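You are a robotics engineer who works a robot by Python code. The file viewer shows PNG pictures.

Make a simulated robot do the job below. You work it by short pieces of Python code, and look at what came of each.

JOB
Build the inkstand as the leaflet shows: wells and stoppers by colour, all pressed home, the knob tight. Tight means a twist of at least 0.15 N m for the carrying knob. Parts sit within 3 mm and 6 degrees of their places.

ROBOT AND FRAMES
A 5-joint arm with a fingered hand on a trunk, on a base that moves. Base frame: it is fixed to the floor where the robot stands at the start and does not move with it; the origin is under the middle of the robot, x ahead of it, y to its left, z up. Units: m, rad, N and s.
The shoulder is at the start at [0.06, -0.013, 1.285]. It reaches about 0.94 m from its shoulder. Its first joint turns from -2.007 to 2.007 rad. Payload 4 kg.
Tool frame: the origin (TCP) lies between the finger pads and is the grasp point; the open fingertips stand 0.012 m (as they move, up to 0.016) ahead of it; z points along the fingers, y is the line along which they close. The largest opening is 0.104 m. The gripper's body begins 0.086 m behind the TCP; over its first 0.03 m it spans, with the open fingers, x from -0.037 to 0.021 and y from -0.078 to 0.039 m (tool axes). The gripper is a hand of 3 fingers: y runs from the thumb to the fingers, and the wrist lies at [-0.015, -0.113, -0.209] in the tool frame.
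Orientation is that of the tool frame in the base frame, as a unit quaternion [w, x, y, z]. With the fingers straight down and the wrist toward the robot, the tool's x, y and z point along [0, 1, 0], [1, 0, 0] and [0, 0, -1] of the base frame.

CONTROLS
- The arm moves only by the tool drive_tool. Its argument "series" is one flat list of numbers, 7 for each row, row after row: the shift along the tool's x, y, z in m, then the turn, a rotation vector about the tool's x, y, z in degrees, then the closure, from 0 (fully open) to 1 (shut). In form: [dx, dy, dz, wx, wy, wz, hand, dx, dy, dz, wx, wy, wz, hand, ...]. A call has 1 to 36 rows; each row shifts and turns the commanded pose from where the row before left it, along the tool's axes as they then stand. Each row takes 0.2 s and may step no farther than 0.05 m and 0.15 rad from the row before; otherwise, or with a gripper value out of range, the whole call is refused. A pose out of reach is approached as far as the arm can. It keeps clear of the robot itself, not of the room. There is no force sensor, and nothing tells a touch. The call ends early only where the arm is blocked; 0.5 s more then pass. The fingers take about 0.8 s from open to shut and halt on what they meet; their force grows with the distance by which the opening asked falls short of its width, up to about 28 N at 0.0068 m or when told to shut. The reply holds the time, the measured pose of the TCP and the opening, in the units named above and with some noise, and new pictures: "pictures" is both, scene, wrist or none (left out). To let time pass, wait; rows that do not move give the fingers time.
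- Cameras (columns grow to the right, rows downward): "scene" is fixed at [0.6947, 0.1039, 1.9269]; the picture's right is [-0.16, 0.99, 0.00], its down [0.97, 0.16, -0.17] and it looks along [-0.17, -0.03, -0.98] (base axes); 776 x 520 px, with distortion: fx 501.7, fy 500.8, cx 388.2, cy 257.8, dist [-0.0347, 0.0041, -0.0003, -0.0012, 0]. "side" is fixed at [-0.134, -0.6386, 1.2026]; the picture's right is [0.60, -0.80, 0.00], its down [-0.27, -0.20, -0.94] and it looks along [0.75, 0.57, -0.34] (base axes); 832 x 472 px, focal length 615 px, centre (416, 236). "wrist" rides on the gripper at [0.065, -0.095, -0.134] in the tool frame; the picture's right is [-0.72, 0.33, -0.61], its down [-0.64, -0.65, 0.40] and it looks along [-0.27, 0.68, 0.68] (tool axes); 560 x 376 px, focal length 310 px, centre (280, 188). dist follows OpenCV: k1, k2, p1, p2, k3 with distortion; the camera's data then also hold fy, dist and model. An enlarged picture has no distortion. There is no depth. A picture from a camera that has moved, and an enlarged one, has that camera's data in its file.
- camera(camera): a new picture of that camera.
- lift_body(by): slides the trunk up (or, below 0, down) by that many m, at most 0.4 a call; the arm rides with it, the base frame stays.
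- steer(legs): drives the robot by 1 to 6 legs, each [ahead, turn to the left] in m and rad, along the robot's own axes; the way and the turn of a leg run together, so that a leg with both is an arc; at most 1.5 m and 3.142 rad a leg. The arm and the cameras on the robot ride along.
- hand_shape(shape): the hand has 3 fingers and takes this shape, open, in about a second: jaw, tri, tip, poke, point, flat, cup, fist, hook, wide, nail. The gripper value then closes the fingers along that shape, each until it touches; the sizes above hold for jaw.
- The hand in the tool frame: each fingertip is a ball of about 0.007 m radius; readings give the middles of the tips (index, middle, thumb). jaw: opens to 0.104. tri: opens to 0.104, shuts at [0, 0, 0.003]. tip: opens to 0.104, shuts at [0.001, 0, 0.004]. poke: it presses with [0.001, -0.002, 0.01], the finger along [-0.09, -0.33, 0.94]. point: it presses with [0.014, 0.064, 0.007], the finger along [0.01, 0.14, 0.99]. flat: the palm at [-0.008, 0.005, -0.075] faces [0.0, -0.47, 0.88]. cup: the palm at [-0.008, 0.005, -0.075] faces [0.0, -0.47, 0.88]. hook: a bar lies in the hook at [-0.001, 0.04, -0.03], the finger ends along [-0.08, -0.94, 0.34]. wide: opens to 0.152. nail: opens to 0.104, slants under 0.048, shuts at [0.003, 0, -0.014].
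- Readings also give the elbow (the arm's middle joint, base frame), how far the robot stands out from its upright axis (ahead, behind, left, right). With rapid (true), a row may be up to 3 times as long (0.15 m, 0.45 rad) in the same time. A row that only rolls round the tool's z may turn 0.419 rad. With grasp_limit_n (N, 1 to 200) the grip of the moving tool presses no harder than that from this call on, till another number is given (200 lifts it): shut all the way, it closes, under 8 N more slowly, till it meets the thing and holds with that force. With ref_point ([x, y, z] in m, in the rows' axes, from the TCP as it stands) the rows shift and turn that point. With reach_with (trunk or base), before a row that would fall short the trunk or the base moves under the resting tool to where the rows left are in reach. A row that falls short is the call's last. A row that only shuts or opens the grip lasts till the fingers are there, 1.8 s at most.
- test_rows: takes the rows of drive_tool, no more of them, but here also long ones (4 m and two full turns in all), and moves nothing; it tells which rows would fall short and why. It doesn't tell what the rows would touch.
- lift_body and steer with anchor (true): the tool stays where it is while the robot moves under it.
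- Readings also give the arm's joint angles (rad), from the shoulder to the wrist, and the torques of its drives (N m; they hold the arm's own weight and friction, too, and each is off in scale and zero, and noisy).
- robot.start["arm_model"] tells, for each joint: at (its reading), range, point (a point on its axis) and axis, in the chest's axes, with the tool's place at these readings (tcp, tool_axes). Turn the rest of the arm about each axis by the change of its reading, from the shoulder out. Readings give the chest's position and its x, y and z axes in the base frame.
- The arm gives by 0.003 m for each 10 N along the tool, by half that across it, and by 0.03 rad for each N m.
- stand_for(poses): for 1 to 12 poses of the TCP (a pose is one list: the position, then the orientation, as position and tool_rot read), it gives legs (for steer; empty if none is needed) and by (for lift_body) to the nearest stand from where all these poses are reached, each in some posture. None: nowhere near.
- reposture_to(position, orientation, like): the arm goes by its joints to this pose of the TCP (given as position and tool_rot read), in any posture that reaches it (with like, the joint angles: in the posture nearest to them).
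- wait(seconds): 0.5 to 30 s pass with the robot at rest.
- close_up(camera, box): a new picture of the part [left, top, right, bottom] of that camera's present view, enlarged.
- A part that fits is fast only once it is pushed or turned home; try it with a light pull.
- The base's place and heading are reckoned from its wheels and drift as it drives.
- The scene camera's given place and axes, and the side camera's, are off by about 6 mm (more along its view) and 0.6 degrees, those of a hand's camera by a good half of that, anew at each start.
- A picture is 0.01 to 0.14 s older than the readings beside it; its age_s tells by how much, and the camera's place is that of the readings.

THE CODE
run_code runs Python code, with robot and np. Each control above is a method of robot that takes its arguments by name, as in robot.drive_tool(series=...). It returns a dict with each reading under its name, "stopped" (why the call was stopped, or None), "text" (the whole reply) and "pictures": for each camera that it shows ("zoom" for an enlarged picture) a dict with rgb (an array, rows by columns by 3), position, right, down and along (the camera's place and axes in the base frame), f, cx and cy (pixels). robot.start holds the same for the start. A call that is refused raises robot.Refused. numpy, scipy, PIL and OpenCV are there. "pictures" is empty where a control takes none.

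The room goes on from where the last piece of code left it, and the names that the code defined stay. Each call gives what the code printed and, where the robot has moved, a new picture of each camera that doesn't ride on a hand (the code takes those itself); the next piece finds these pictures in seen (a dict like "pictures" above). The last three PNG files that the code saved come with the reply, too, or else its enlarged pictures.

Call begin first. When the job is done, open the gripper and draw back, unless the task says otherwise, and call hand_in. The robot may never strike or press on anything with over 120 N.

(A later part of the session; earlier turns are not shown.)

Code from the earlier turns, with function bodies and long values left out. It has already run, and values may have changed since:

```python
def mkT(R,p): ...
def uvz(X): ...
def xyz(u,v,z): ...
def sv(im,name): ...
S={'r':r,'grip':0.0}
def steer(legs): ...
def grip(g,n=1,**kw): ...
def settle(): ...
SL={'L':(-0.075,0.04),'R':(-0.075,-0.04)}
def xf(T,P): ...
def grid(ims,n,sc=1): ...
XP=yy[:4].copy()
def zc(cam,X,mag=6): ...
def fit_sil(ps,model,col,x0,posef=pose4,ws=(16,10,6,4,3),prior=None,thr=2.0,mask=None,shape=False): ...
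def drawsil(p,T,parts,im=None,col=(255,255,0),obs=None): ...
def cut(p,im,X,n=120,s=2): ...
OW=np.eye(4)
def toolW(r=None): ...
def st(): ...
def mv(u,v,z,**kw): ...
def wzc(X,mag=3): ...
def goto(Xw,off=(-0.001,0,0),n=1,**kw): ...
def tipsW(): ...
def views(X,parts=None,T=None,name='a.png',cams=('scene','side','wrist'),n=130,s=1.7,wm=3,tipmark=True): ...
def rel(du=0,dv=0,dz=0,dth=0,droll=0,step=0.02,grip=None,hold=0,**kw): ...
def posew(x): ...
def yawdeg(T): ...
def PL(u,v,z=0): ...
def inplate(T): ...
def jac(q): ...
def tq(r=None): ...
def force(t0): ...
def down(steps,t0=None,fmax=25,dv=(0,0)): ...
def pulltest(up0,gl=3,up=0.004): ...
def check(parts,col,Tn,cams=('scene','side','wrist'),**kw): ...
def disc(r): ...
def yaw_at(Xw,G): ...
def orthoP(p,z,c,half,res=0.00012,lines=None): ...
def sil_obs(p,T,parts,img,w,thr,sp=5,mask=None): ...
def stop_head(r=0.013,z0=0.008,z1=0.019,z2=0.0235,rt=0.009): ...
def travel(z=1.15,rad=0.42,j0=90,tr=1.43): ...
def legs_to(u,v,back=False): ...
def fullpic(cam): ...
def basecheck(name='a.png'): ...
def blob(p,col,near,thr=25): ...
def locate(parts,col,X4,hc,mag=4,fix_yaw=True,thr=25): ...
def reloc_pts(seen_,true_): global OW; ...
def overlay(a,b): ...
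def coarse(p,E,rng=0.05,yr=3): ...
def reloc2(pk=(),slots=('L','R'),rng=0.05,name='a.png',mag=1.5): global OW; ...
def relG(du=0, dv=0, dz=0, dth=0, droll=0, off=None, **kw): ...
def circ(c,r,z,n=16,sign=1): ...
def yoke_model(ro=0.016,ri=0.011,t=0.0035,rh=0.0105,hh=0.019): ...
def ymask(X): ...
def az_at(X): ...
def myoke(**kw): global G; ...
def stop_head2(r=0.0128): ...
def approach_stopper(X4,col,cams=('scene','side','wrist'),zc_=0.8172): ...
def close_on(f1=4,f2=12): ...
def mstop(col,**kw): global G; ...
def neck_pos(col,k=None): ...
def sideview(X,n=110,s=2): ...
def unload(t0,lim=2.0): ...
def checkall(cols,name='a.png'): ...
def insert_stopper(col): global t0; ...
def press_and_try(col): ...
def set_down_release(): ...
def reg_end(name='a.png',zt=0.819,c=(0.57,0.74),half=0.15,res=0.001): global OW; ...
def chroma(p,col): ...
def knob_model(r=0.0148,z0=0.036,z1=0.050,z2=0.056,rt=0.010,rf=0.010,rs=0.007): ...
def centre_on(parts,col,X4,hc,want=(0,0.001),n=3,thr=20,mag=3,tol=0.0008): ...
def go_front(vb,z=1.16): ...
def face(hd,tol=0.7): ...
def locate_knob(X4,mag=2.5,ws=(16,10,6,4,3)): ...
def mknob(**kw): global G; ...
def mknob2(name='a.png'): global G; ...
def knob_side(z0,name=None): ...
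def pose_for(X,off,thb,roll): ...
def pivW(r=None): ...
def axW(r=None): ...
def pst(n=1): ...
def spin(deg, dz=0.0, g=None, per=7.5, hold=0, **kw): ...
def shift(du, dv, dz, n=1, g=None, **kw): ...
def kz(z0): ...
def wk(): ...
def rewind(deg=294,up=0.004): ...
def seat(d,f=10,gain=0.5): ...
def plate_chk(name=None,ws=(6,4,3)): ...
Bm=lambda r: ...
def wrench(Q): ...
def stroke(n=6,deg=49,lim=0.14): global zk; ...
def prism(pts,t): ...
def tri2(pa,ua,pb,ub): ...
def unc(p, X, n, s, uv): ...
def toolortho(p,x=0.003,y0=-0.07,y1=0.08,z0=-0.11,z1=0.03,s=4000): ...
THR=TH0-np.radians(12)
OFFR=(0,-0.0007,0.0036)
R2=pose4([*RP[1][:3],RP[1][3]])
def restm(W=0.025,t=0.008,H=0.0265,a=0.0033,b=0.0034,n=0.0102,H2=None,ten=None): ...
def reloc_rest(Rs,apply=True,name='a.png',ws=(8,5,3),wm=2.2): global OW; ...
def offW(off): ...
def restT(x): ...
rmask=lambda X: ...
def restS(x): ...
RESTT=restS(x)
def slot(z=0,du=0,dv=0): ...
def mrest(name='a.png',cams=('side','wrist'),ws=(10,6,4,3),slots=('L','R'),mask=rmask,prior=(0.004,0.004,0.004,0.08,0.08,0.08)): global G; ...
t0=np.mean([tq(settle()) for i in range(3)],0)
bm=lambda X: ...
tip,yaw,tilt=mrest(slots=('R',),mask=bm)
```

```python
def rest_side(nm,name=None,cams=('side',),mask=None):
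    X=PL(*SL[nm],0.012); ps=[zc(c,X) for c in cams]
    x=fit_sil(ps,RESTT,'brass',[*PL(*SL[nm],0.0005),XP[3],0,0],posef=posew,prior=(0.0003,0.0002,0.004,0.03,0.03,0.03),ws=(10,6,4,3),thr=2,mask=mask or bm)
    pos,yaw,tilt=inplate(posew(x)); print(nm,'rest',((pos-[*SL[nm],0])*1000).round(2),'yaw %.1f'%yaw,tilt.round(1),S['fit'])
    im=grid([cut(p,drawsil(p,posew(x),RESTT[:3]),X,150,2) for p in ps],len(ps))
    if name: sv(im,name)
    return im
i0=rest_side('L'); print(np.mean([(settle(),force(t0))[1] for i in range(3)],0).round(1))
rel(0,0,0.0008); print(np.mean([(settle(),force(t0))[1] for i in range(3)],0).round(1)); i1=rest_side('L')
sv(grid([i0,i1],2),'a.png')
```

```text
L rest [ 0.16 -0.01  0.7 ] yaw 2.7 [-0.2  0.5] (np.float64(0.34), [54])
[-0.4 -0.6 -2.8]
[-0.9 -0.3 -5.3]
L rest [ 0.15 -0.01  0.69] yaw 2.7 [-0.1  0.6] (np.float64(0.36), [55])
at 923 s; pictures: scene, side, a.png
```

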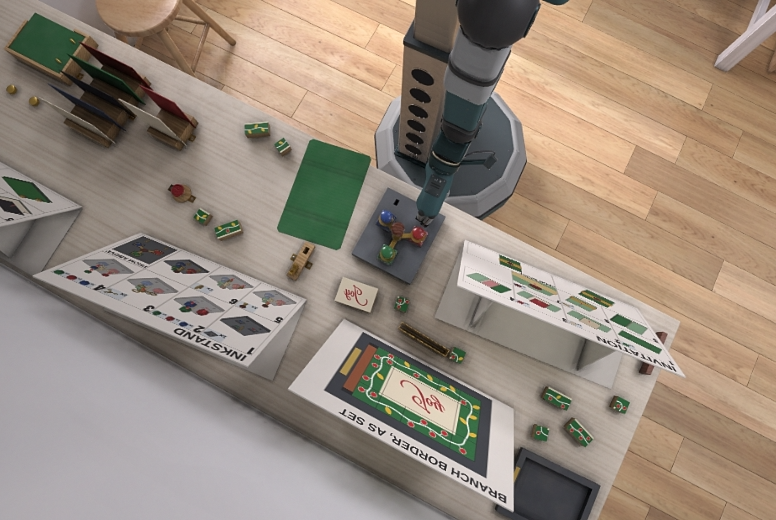

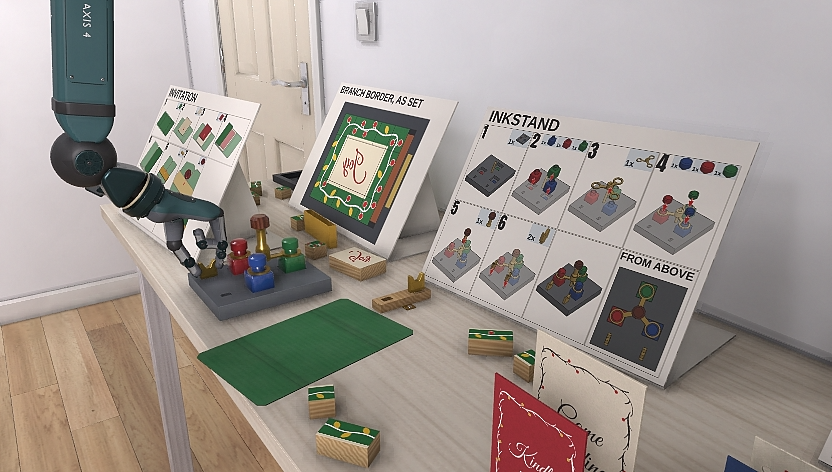

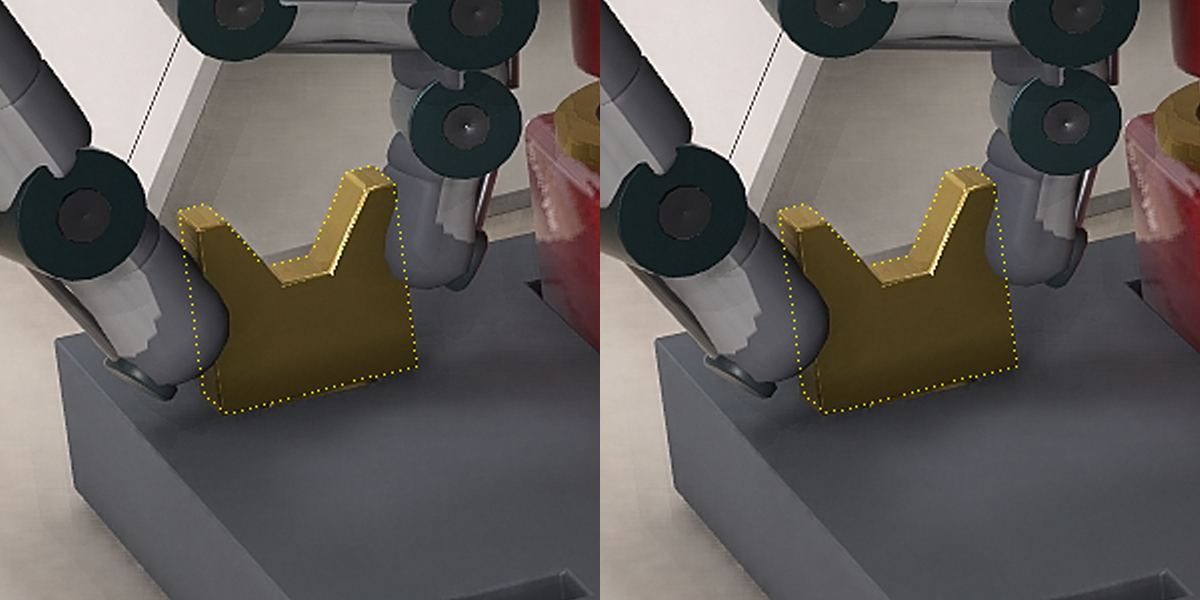

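```python
down([0.002,0.002,0.002,0.0015,0.0015,0.001,0.001],t0=t0,fmax=17); i0=rest_side('L')
unload(t0); 
grip(0.70,3,grasp_limit_n=10); print(S['r']['finger_gap'],S['r']['fingertips'],force(t0).round(1))
i1=rest_side('L'); sv(grid([i0,i1],2),'a.png')
```

```text
cmd 2.0 got 0.4 uv [0.3298 0.2528] F [-2.2  2.8 -2.1] gap 0.0167
cmd 4.0 got 0.3 uv [0.3291 0.2528] F [-4.   2.7  1.8] gap 0.0167
cmd 6.0 got 0.5 uv [0.3291 0.253 ] F [-2.1  0.2  2.5] gap 0.0167
cmd 7.5 got 1.8 uv [0.3293 0.2522] F [-3.3  4.8  9.2] gap 0.0167
cmd 9.0 got 2.0 uv [0.3293 0.2526] F [-3.5  0.9 10. ] gap 0.0169
cmd 10.0 got 2.2 uv [0.3293 0.2526] F [-5.5 -0.  14.7] gap 0.0169
cmd 11.0 got 1.7 uv [0.3286 0.2535] F [-3.2  4.8 14.9] gap 0.0169
L rest [ 0.15 -0.01  0.69] yaw 2.7 [-0.1  0.3] (np.float64(0.36), [54])
unloaded [-2.1 -0.1  1.7] [0.3292 0.2528 0.8424]
0.0335 [[0.0009, 0.0226, 0.0039], [-0.0094, -0.005, -0.0474], [0.0006, -0.0255, 0.0018]] [-2.2 -0.8  0.4]
L rest [ 0.18 -0.01  0.72] yaw 2.7 [-0.1  0.2] (np.float64(0.28), [61])
at 928 s; pictures: scene, side, a.png
```

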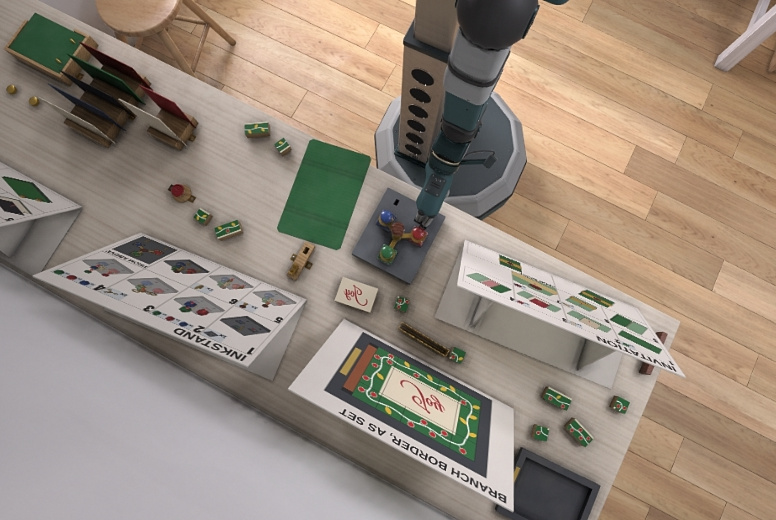

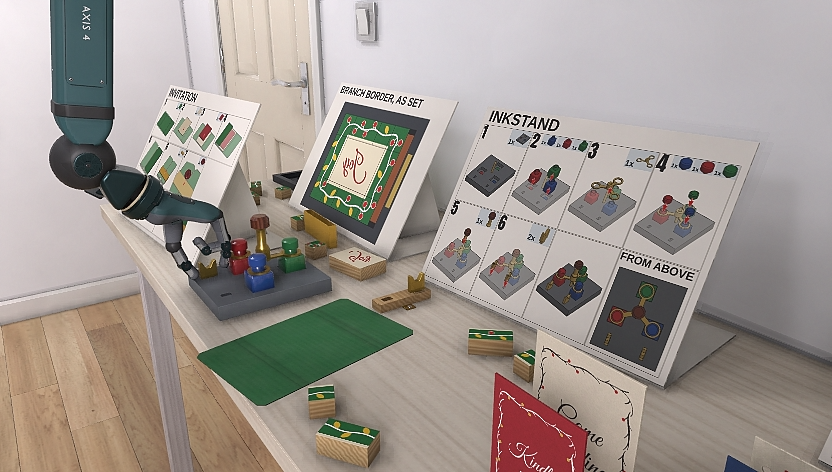

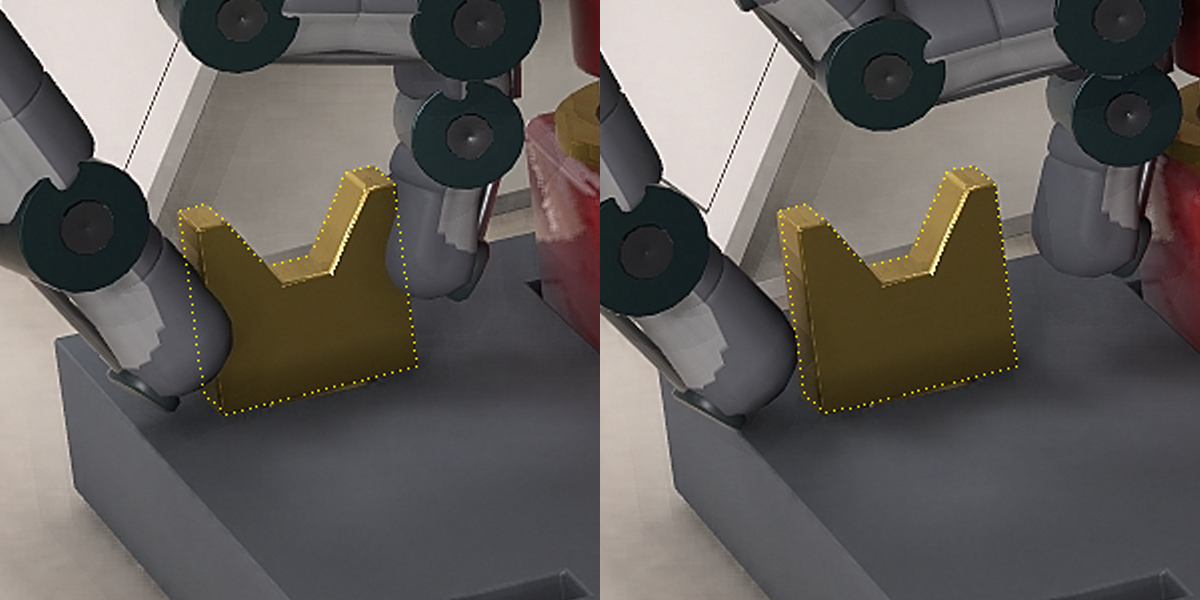

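```python
rel(-0.003,0,0); print(force(t0).round(1))
rel(0,0,0.008,step=0.004); print(force(t0).round(1)); rel(0,0,0.022,step=0.008); rel(-0.018,0,0.085,step=0.02); st()
rest_side('L','b.png',cams=('side','scene'),mask=lambda X: X[2]>-0.0005); checkall(['green','blue','red']); plate_chk()
```

```text
[ 1.2  1.2 -1.6]
[ 0.3 -0.1  0.4]
t 932.5 tcp [0.3083 0.2529 0.9548] az -0.1 z-axis [ 0.1571  0.0023 -0.9876] gap 0.0336 base [-0.1351  0.1774 91.9009] trunk 1.3305 J [ 1.602  0.944  2.297 -0.901  0.003] tq [  0.82 -14.81  -0.84  -0.91   0.05]
L rest [ 0.08 -0.06  0.64] yaw 3.0 [0.1 1.1] (np.float64(0.48), [76, 27])
yoke [ 0.4  0.4 24.1] 0.0 [0.  0.1] (np.float64(0.33), [114, 122])
green stopper off [-0.6 -1.  -0.3] [0.7 0.9] (np.float64(0.35), [40, 56])
blue stopper off [ 0.2  1.  -0.4] [-0.5  0.1] (np.float64(0.48), [40, 61])
red stopper off [ 0.3  0.3 -0.6] [-0.2  0.9] (np.float64(0.26), [40, 57])
   plate [ 0.1  0.7 -0.1] yaw -0.02 res 0.36 156
at 932 s; pictures: scene, side, b.png, a.png
```

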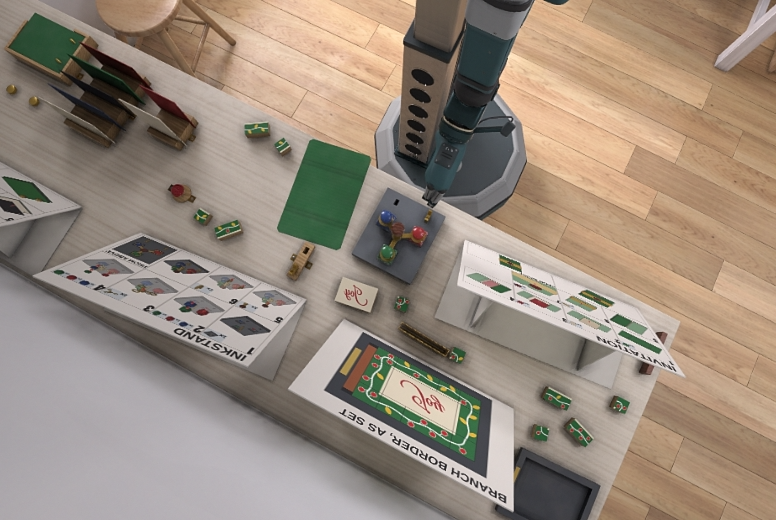

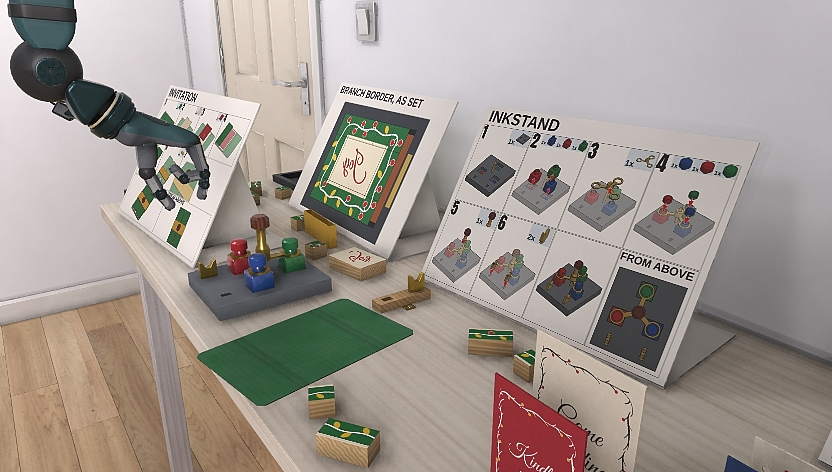

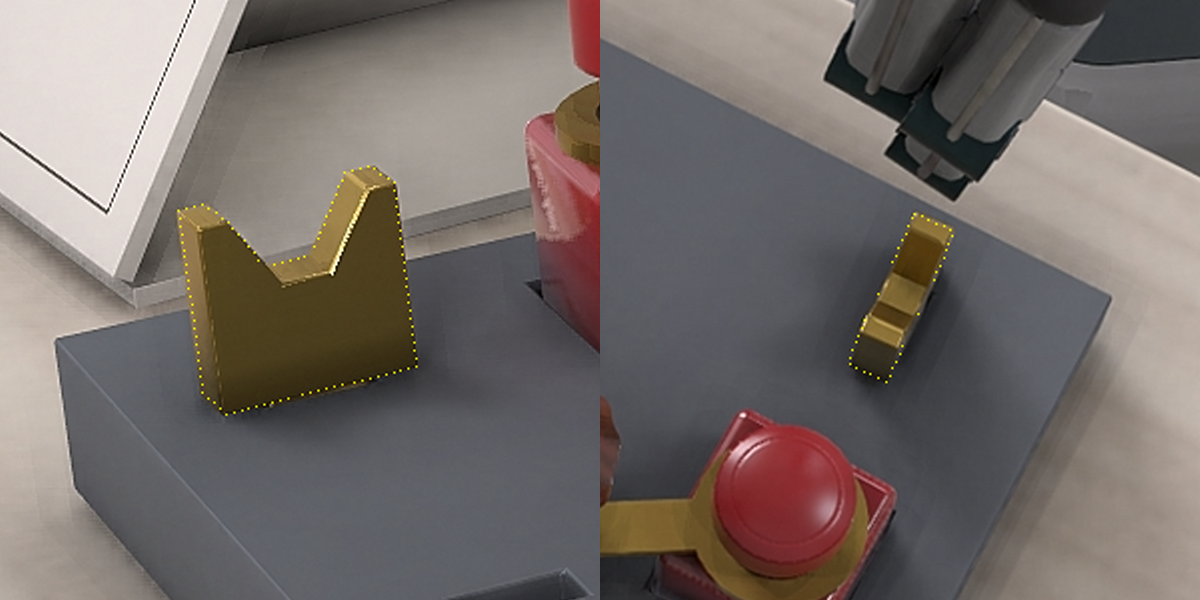

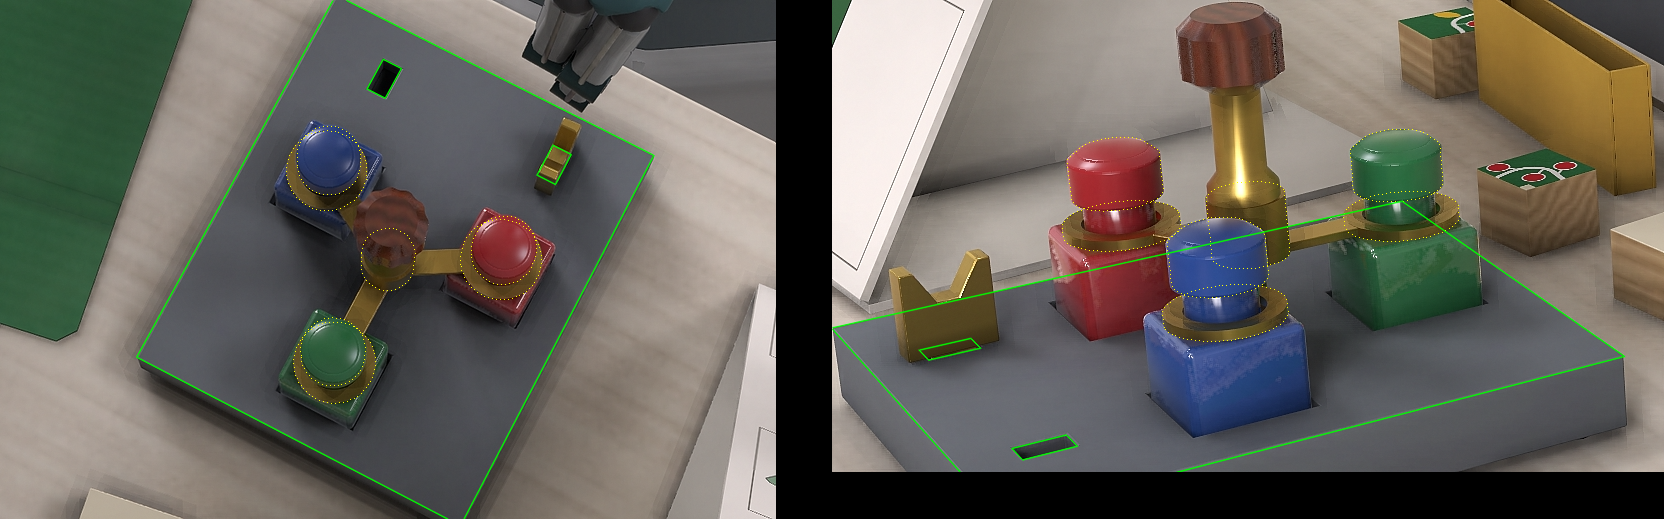

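```python
steer([[-0.2105,0]]); settle(); st(); print(az_at(R2[:3,3]))
grip(0.64,2)
mv(0.45,0.042,0.94,thb=THR); goto(R2[:3,3]+[0,0,0.055],off=OFFR); settle(); st()
REST=restm(H=0.0265)
ps=views(R2[:3,3]+[0.0,0,0.03],REST,R2,n=170,s=1.5,wm=2.5,name='b.png')
reloc_rest([R2],ws=(16,10,6,4,3))
```

```text
t 934.9 tcp [0.3174 0.0441 0.9549] az -0.1 z-axis [ 0.1555  0.0035 -0.9878] gap 0.0336 base [-0.1262 -0.0325 91.8701] trunk 1.3301 J [ 1.602  0.944  2.297 -0.902  0.003] tq [  0.84 -15.03  -0.82  -0.82   0.05]
(np.float64(-0.08467095083159314), np.True_)
t 938.9 tcp [0.5704 0.037  0.8704] az -0.4 z-axis [ 0.2048 -0.0025 -0.9788] gap 0.0384 base [-0.1263 -0.0326 91.8701] trunk 1.3301 J [ 1.613  1.426  1.218 -0.356 -0.003] tq [  0.89 -21.66  -4.47  -0.94   0.04]
seen off [4.5 0.1 0.1] yaw -0.07 (np.float64(0.26), [44])
seen off [4.6 0.1 0.1] yaw -0.09 (np.float64(0.25), [44])
seen off [4.6 0.1 0.1] yaw -0.08 (np.float64(0.25), [44])
at 940 s; pictures: scene, side, b.png, a.png
```

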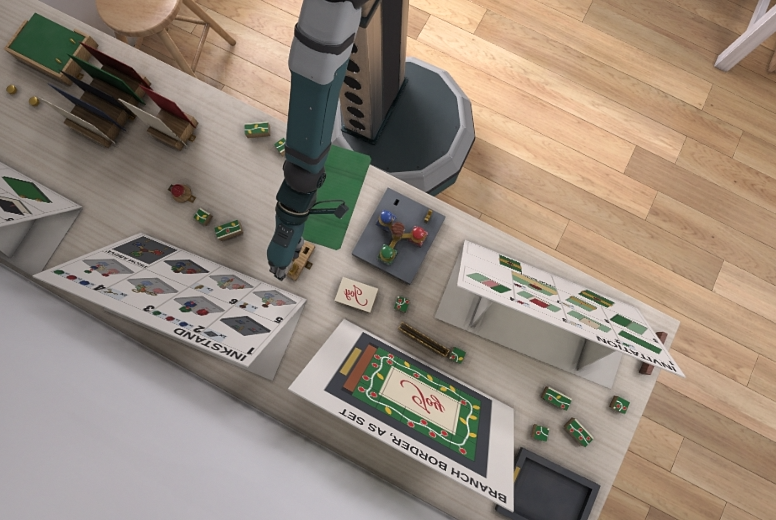

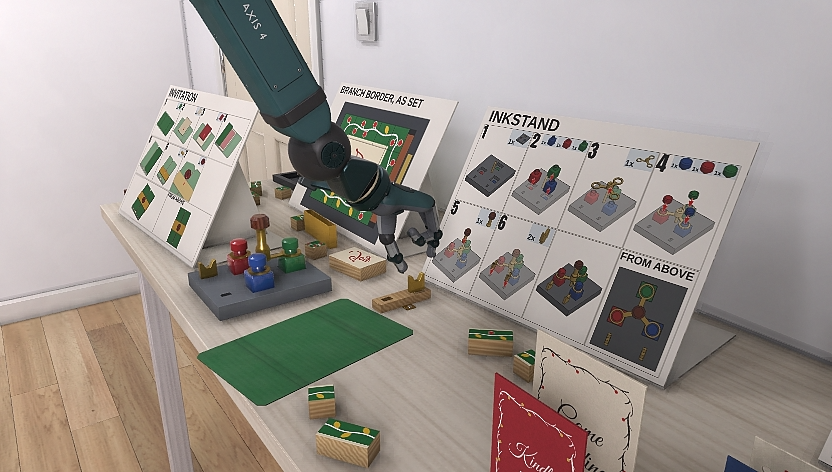

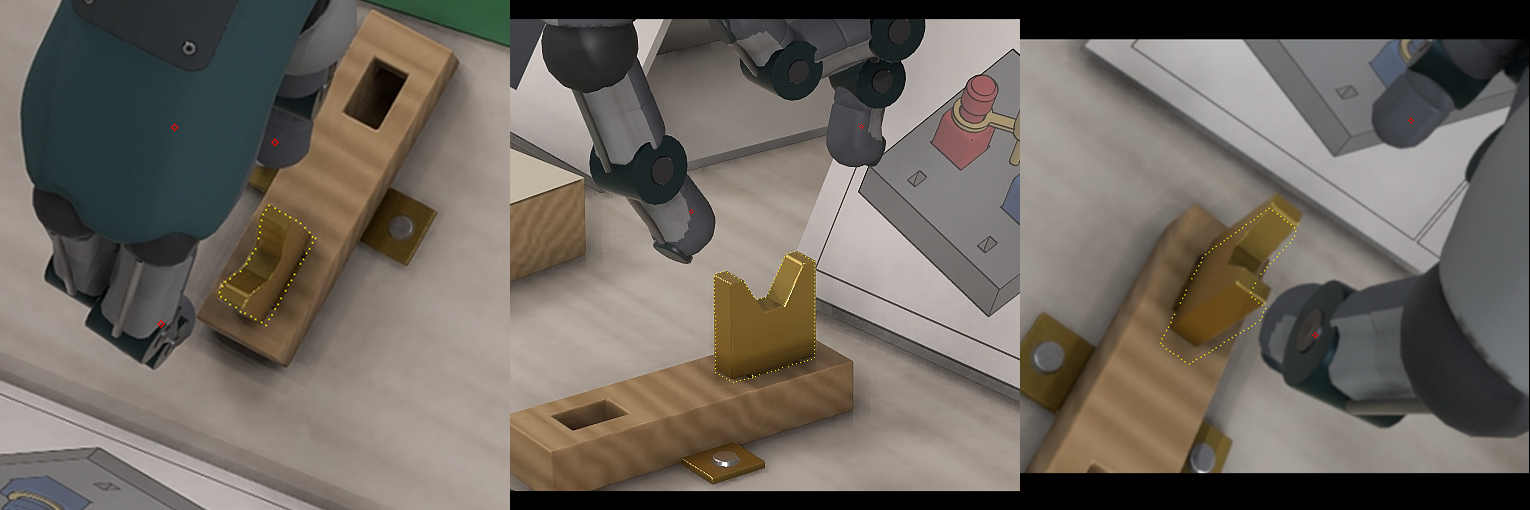

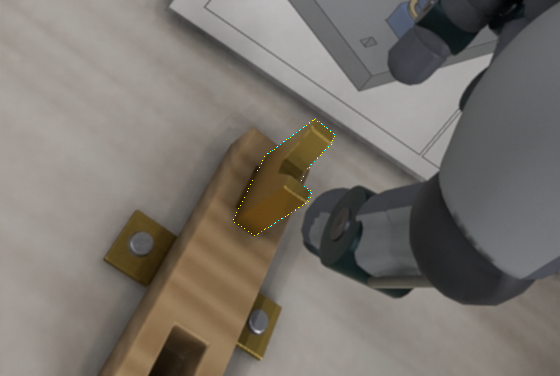

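```python
d=uvz(R2[:3,3]+[0,0,0.0185]-offW(OFFR)); print(d)
rel(d[0]-0.0005,d[1],0); rel(0,0,d[2],step=0.01); settle()
reloc_rest([R2],wm=3,name='b.png'); e=uvz(offW(OFFR)-R2[:3,3]); print(e*1000)
ps=views(R2[:3,3]+[0.0,0,0.02],REST,R2,n=130,s=2,wm=3)
```

```text
[ 0.0043  0.0045 -0.0355]
seen off [-0.4  0.2 -0. ] yaw -0.06 (np.float64(0.35), [63])
seen off [-0.4  0.2 -0. ] yaw -0.04 (np.float64(0.33), [63])
seen off [-0.4  0.2 -0. ] yaw -0.04 (np.float64(0.37), [63])
[-0.2833  1.6044 18.7413]
at 944 s; pictures: scene, side, b.png, a.png
```

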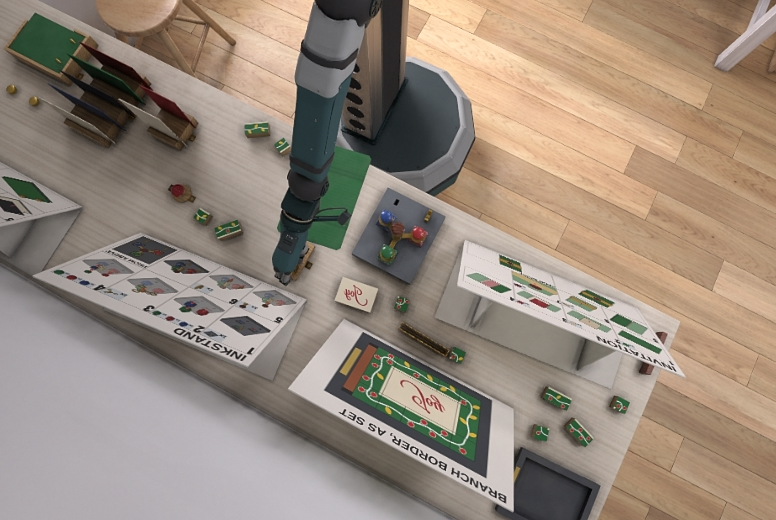

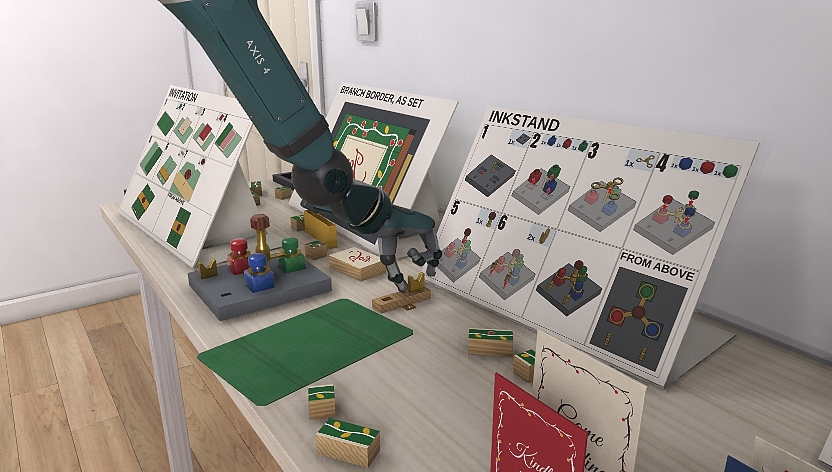

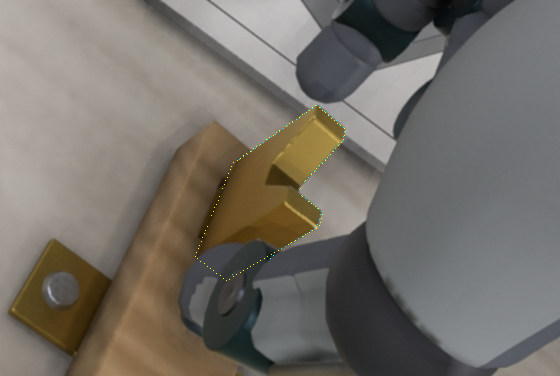

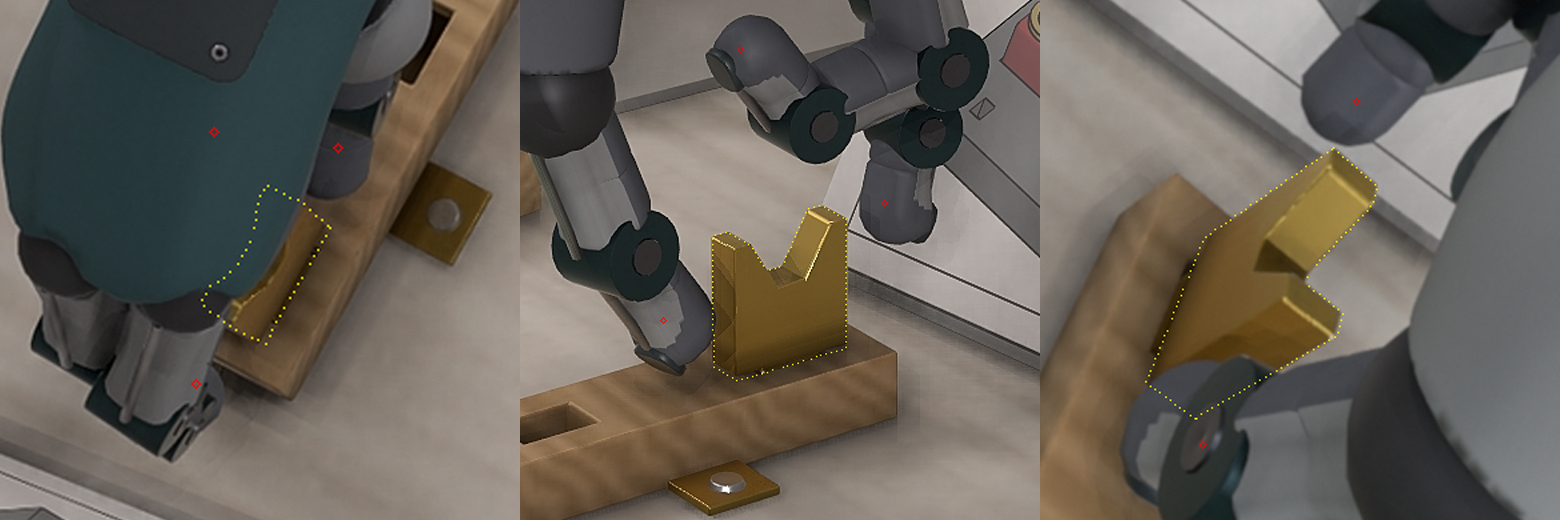

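```python
rel(-0.0012,-0.0003,0); t0=np.mean([tq(settle()) for i in range(2)],0)
close_on(3,12); print(force(t0).round(1)); st()
G=np.linalg.inv(toolW())@mkT(np.eye(3),[0,0,0.001])@R2
p=zc('side',R2[:3,3]+[0,0,0.02]); pw=wzc(R2[:3,3]+[0,0,0.015],3)
sv(grid([cut(p,drawsil(p,R2,REST),R2[:3,3]+[0,0,0.02],180,2),cut(pw,drawsil(pw,R2,REST),R2[:3,3]+[0,0,0.015],180,2)],2),'b.png')
ok=0.016<S['r']['finger_gap']<0.024
if ok:
    for dz in (0.002,0.003,0.003,0.004):
        rel(0,0,dz); F=force(t0); print(F.round(1),S['r']['finger_gap'])
        if F[2]<-10: ok=False; break
if ok:
    rel(0,0,0.02,step=0.01); rel(-0.15,0,0.0,step=0.015); settle()
    T=toolW()@G; X=xf(T,np.array([0,0,0.008]))[0]; p=zc('side',X); pw=wzc(X,3)
    x0=[*T[:3,3],np.arctan2(T[1,0],T[0,0]),0,0]
    x=fit_sil([p,pw],RESTT,'brass',x0,posef=posew,prior=[0.003,0.003,0.003,0.08,0.08,0.08],ws=(16,10,6,4,3),thr=2,mask=rmask)
    print(uvz(x[:3]-T[:3,3])*1000,inplate(posew(x))[1:],S['fit']); G=np.linalg.inv(pw['T'])@posew(x); print(G.round(4))
    sv(grid([cut(q,drawsil(q,posew(x),RESTT,obs=o),X,150,2.) for q,o in zip((p,pw),S['obs'])],2),'a.png')
```

```text
0.026 [[-0.0002, 0.0173, 0.0049], [-0.0087, -0.004, -0.0484], [-0.001, -0.0208, 0.0031]]
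0.0221 [[-0.0001, 0.0159, 0.0039], [-0.0085, -0.0033, -0.0567], [0.0002, -0.0204, 0.0027]]
[-0.4 -0.   0.2]
t 948.1 tcp [0.5686 0.0435 0.8346] az 0.1 z-axis [ 0.2047 -0.0016 -0.9788] gap 0.0221 base [-0.1304 -0.0328 91.8755] trunk 1.3301 J [ 1.604  1.532  1.098 -0.342 -0.003] tq [  0.86 -21.67  -4.97  -0.89   0.03]
[ 0.3 -0.2 -1.8] 0.022
[-1.1  0.3 -1.3] 0.0218
[-0.8  0.2  0. ] 0.0218
[ 1.  -0.6 -1.4] 0.0218
[ 0.0542 -0.0828  1.1602] (np.float64(0.7011418241516318), array([-2.7865, -0.1166])) (np.float64(0.44), [93, 65])
[[-0.0008  1.     -0.003  -0.0017]
 [ 0.9874  0.0012  0.1581 -0.0022]
 [ 0.1581 -0.0029 -0.9874  0.0201]
 [ 0.      0.      0.      1.    ]]
at 954 s; pictures: scene, side, b.png, a.png
```

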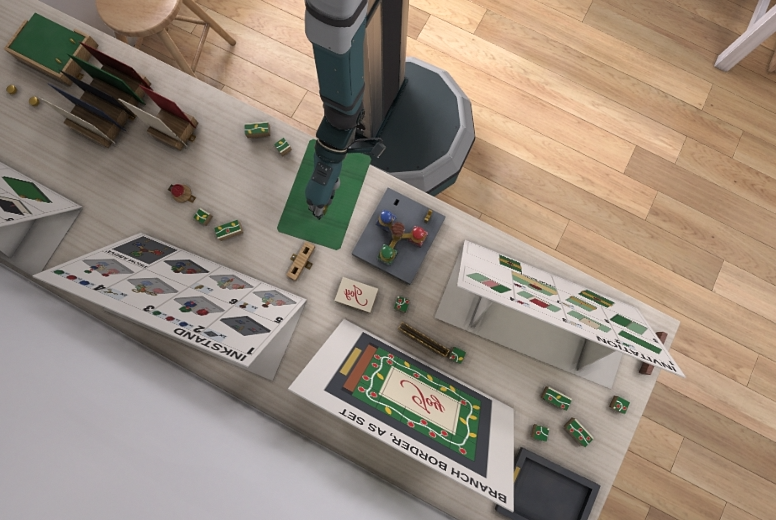

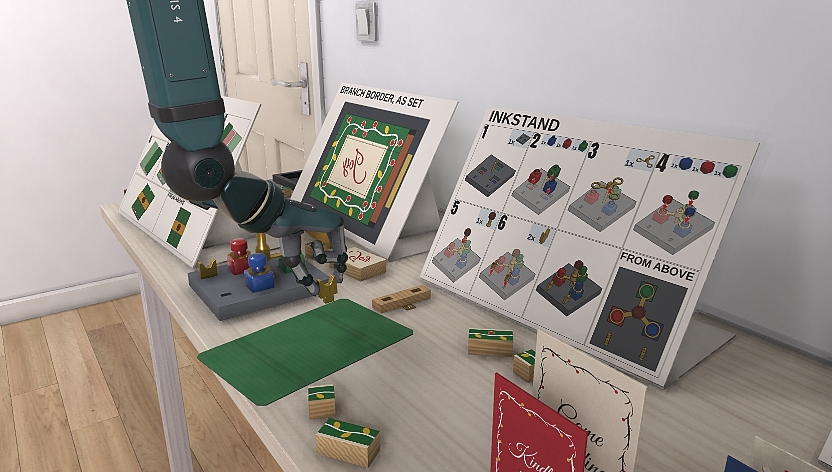

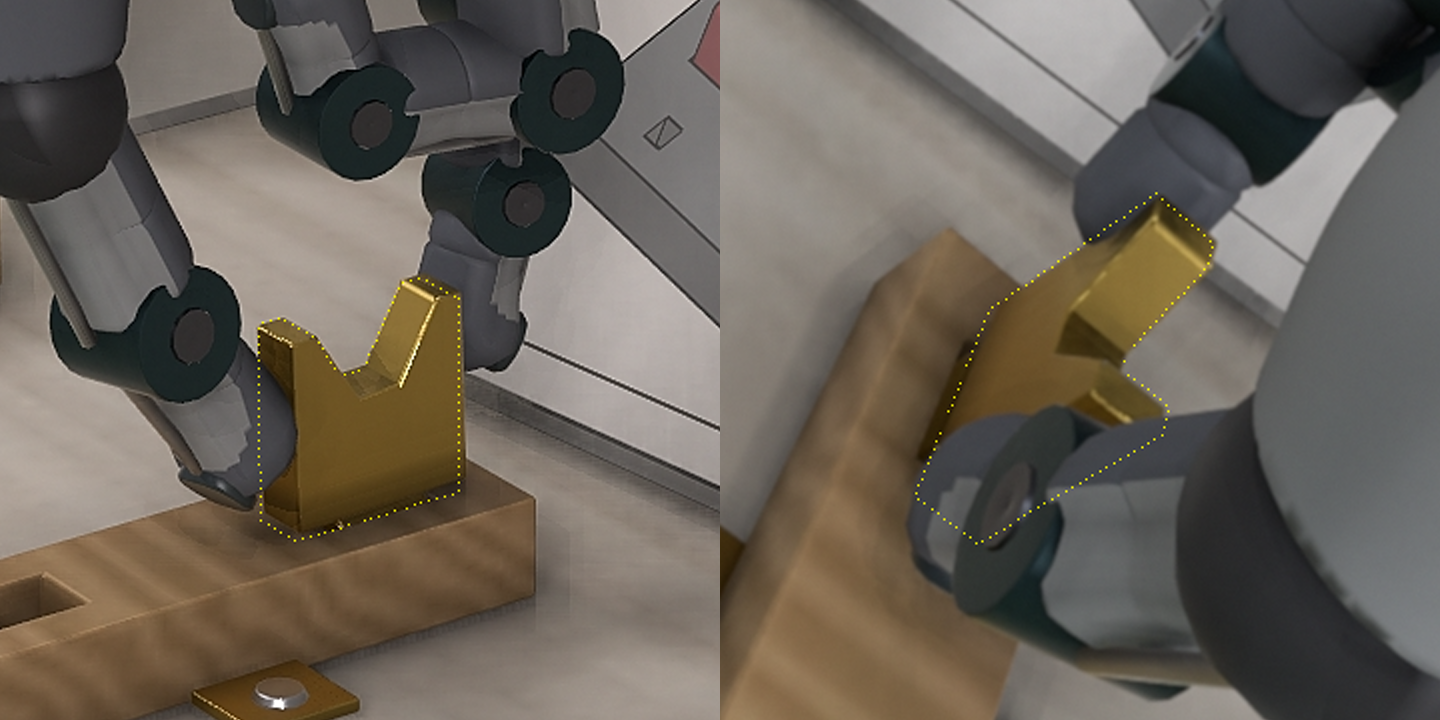

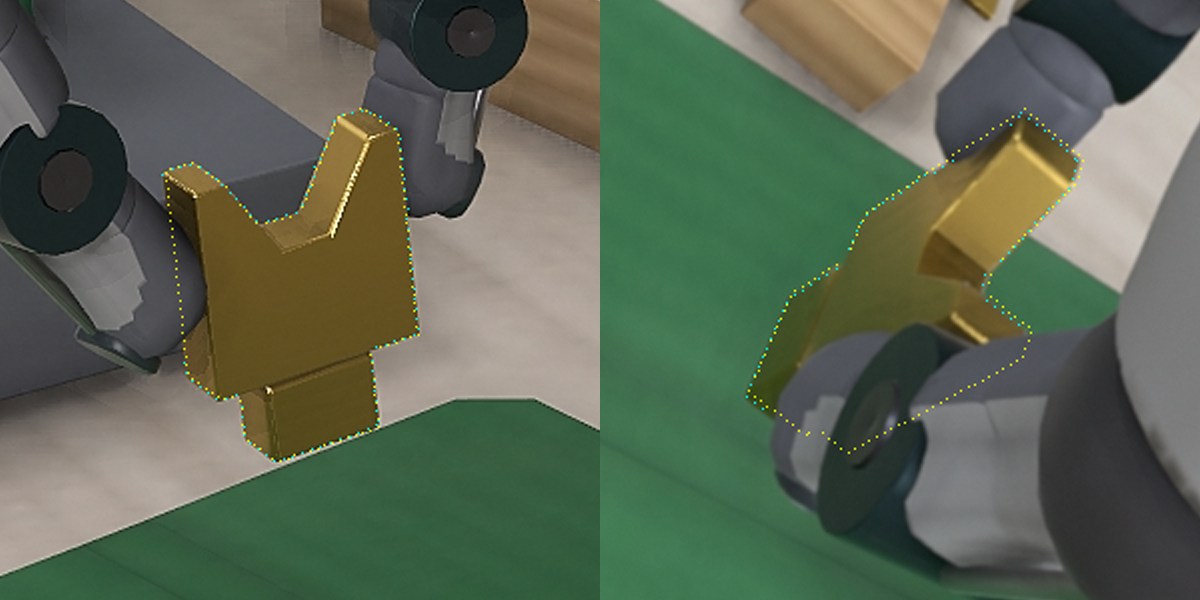

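```python
SLT='R'
rel(0,0,0.095,step=0.02); rel(-0.11,0,0,dth=2.8,step=0.02); st()
cur=offW(G[:3,3]); dv=uvz(slot())[1]-uvz(cur)[1]+np.radians(yaw_at(cur,G))*0.46; print(dv,yaw_at(cur,G))
steer([[dv,0]]); settle(); st()
reloc2(rng=0.015,slots=('R',),name='b.png'); st()
print(yaw_at(slot(),G))
```

```text
t 957.3 tcp [0.3081 0.0429 0.9634] az 0.0 z-axis [ 0.1648 -0.0005 -0.9863] gap 0.0218 base [-0.1306 -0.0329 91.8701] trunk 1.3301 J [ 1.604  0.918  2.325 -0.913  0.   ] tq [  0.55 -14.76  -1.09  -0.82   0.06]
0.1378167209397672 0.6630578829146486
t 959.4 tcp [0.3031 0.1784 0.9627] az -0.0 z-axis [ 0.1632  0.0007 -0.9866] gap 0.0218 base [-0.1355  0.1043 91.9607] trunk 1.3324 J [ 1.604  0.918  2.323 -0.909  0.   ] tq [  1.03 -15.37  -0.84  -0.89   0.  ]
coarse [-0.003  0.001  0.   ] 0.0
plate seen off by [ 0.0004 -0.0008  0.0004] yaw 0.15 res 0.19 72
t 959.4 tcp [0.3057 0.1785 0.9627] az -0.1 z-axis [ 0.1632  0.0002 -0.9866] gap 0.0218 base [-0.1331  0.1055 91.8125] trunk 1.3324 J [ 1.604  0.918  2.323 -0.909  0.   ] tq [  1.03 -15.37  -0.84  -0.89   0.  ]
-0.07438967936230453
at 959 s; pictures: scene, side, b.png
```

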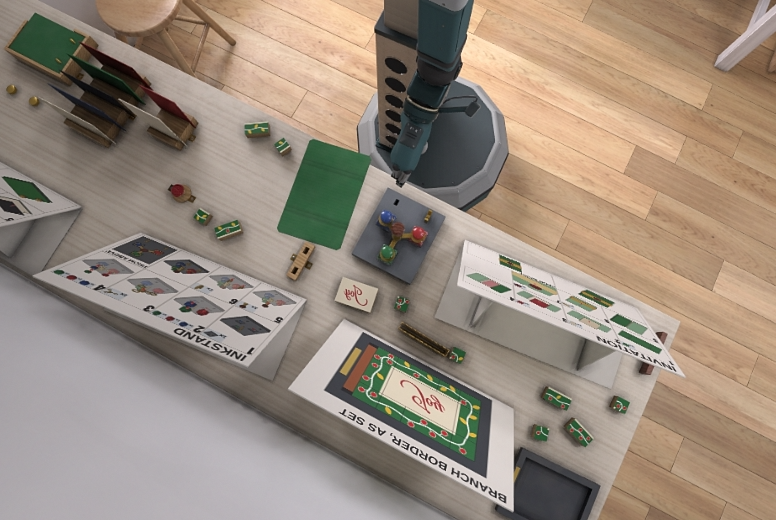

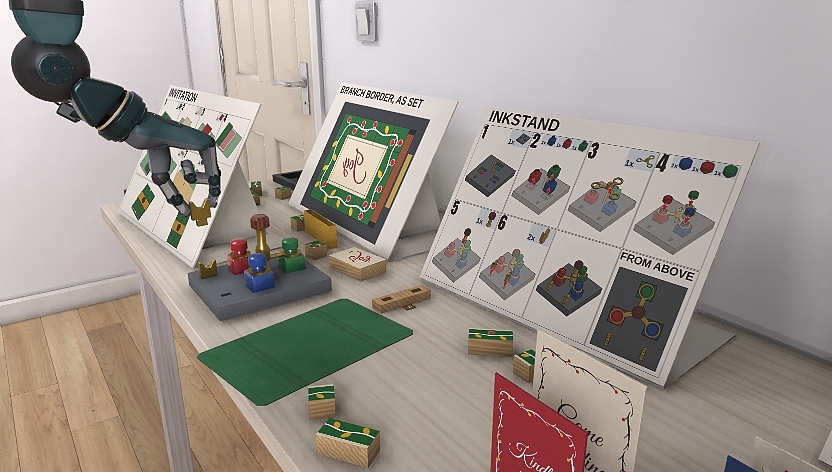

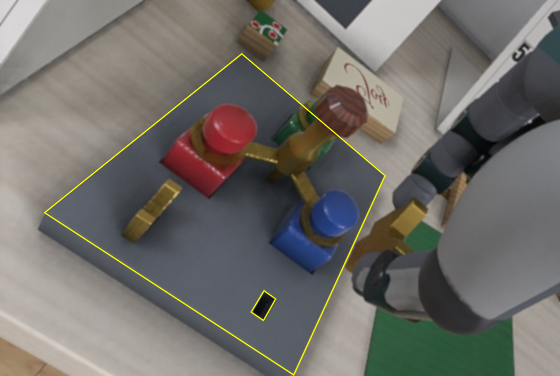

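```python
d=uvz(slot(0.06,-0.004)-offW(G[:3,3])); rel(*d,step=0.015)
d=uvz(slot(0.022,-0.004)-offW(G[:3,3])); rel(*d,step=0.01); settle()
tip,yaw,tilt=mrest(slots=('R',))
```

```text
wrist sees plate off [ 0.0014 -0.0002 -0.0001] -0.06 0.09 37
rest origin [-6.5 -0.2 21.2] tenon tip [-6.4 -0.1 11.3] yaw 0.8 tilt [-0.8 -0.6] (np.float64(0.49), [88, 64])
at 962 s; pictures: scene, side, a.png
```

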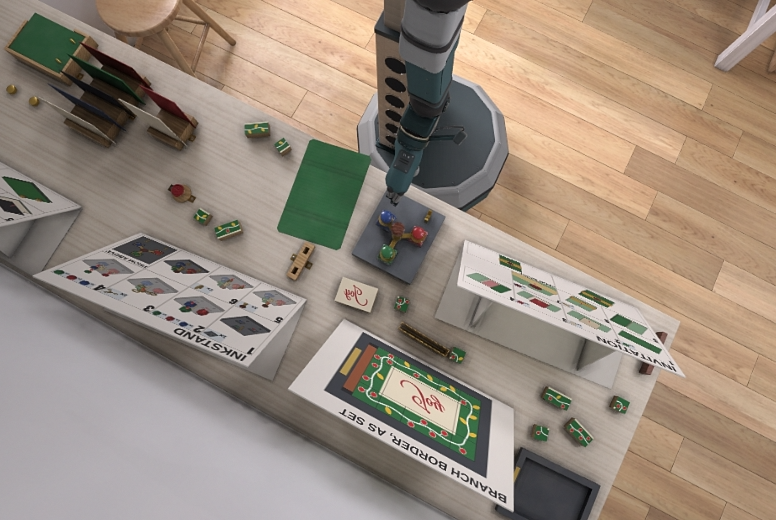

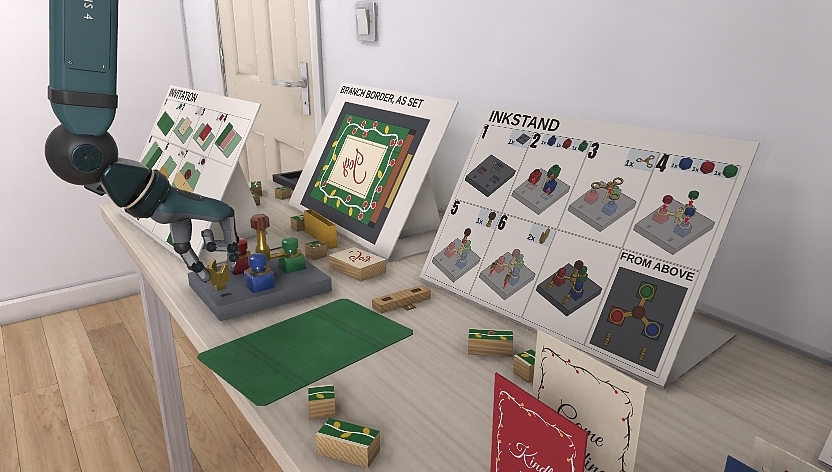

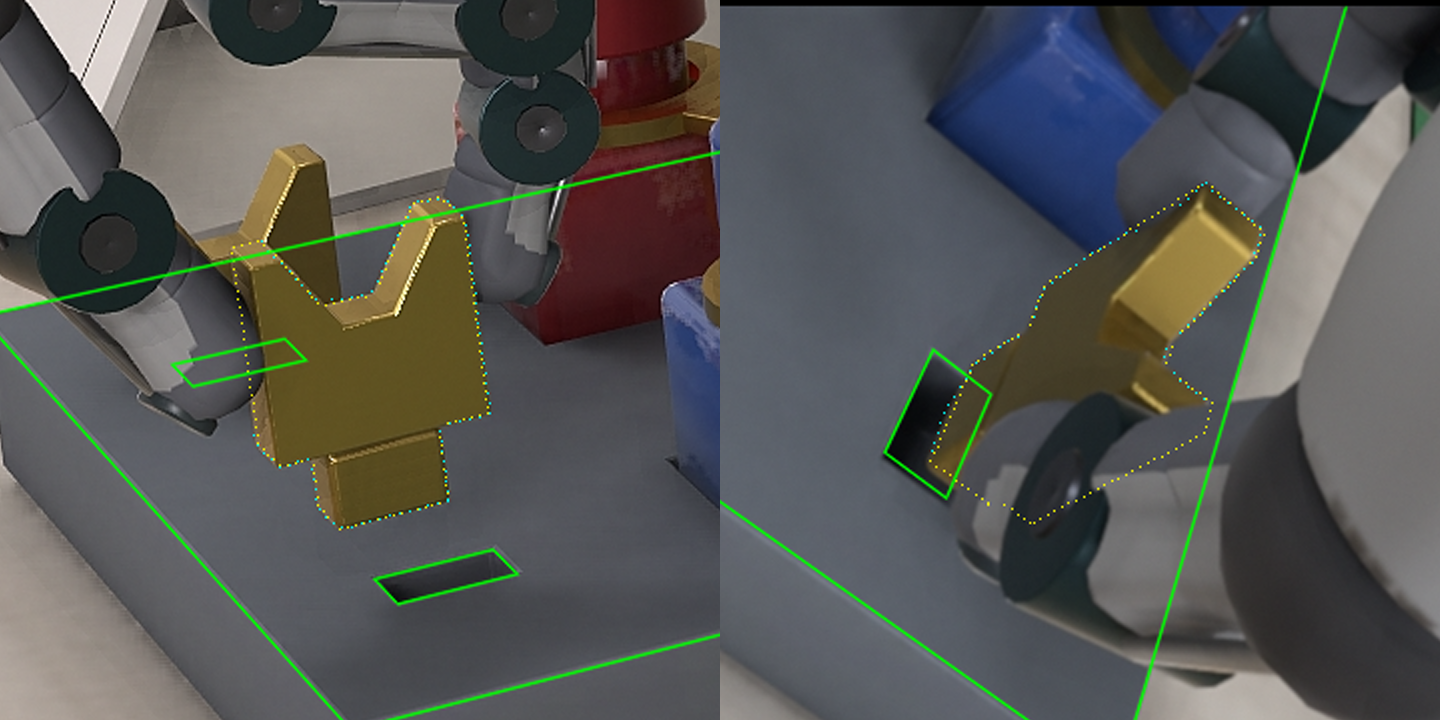

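```python
OW=mkT(np.eye(3),-xyz(0.0014,-0.0002,0))@OW; G=np.linalg.inv(toolW())@mkT(np.eye(3),xyz(0,0,0))@(mkT(np.eye(3),xyz(0.0014,-0.0002,0))@toolW()@G)
rel(-tip[0]-0.0004,-tip[1],0); rel(0,0,0.002-tip[2],step=0.005); settle()
tip,yaw,tilt=mrest(slots=())
```

```text
wrist sees plate off [ 0.0003 -0.0003 -0.0013] -0.08 0.05 29
rest origin [ 1.6  0.4 11.5] tenon tip [1.7 0.5 1.5] yaw 1.8 tilt [-0.8 -0.6] (np.float64(0.44), [91, 65])
at 964 s; pictures: scene, side, a.png
```

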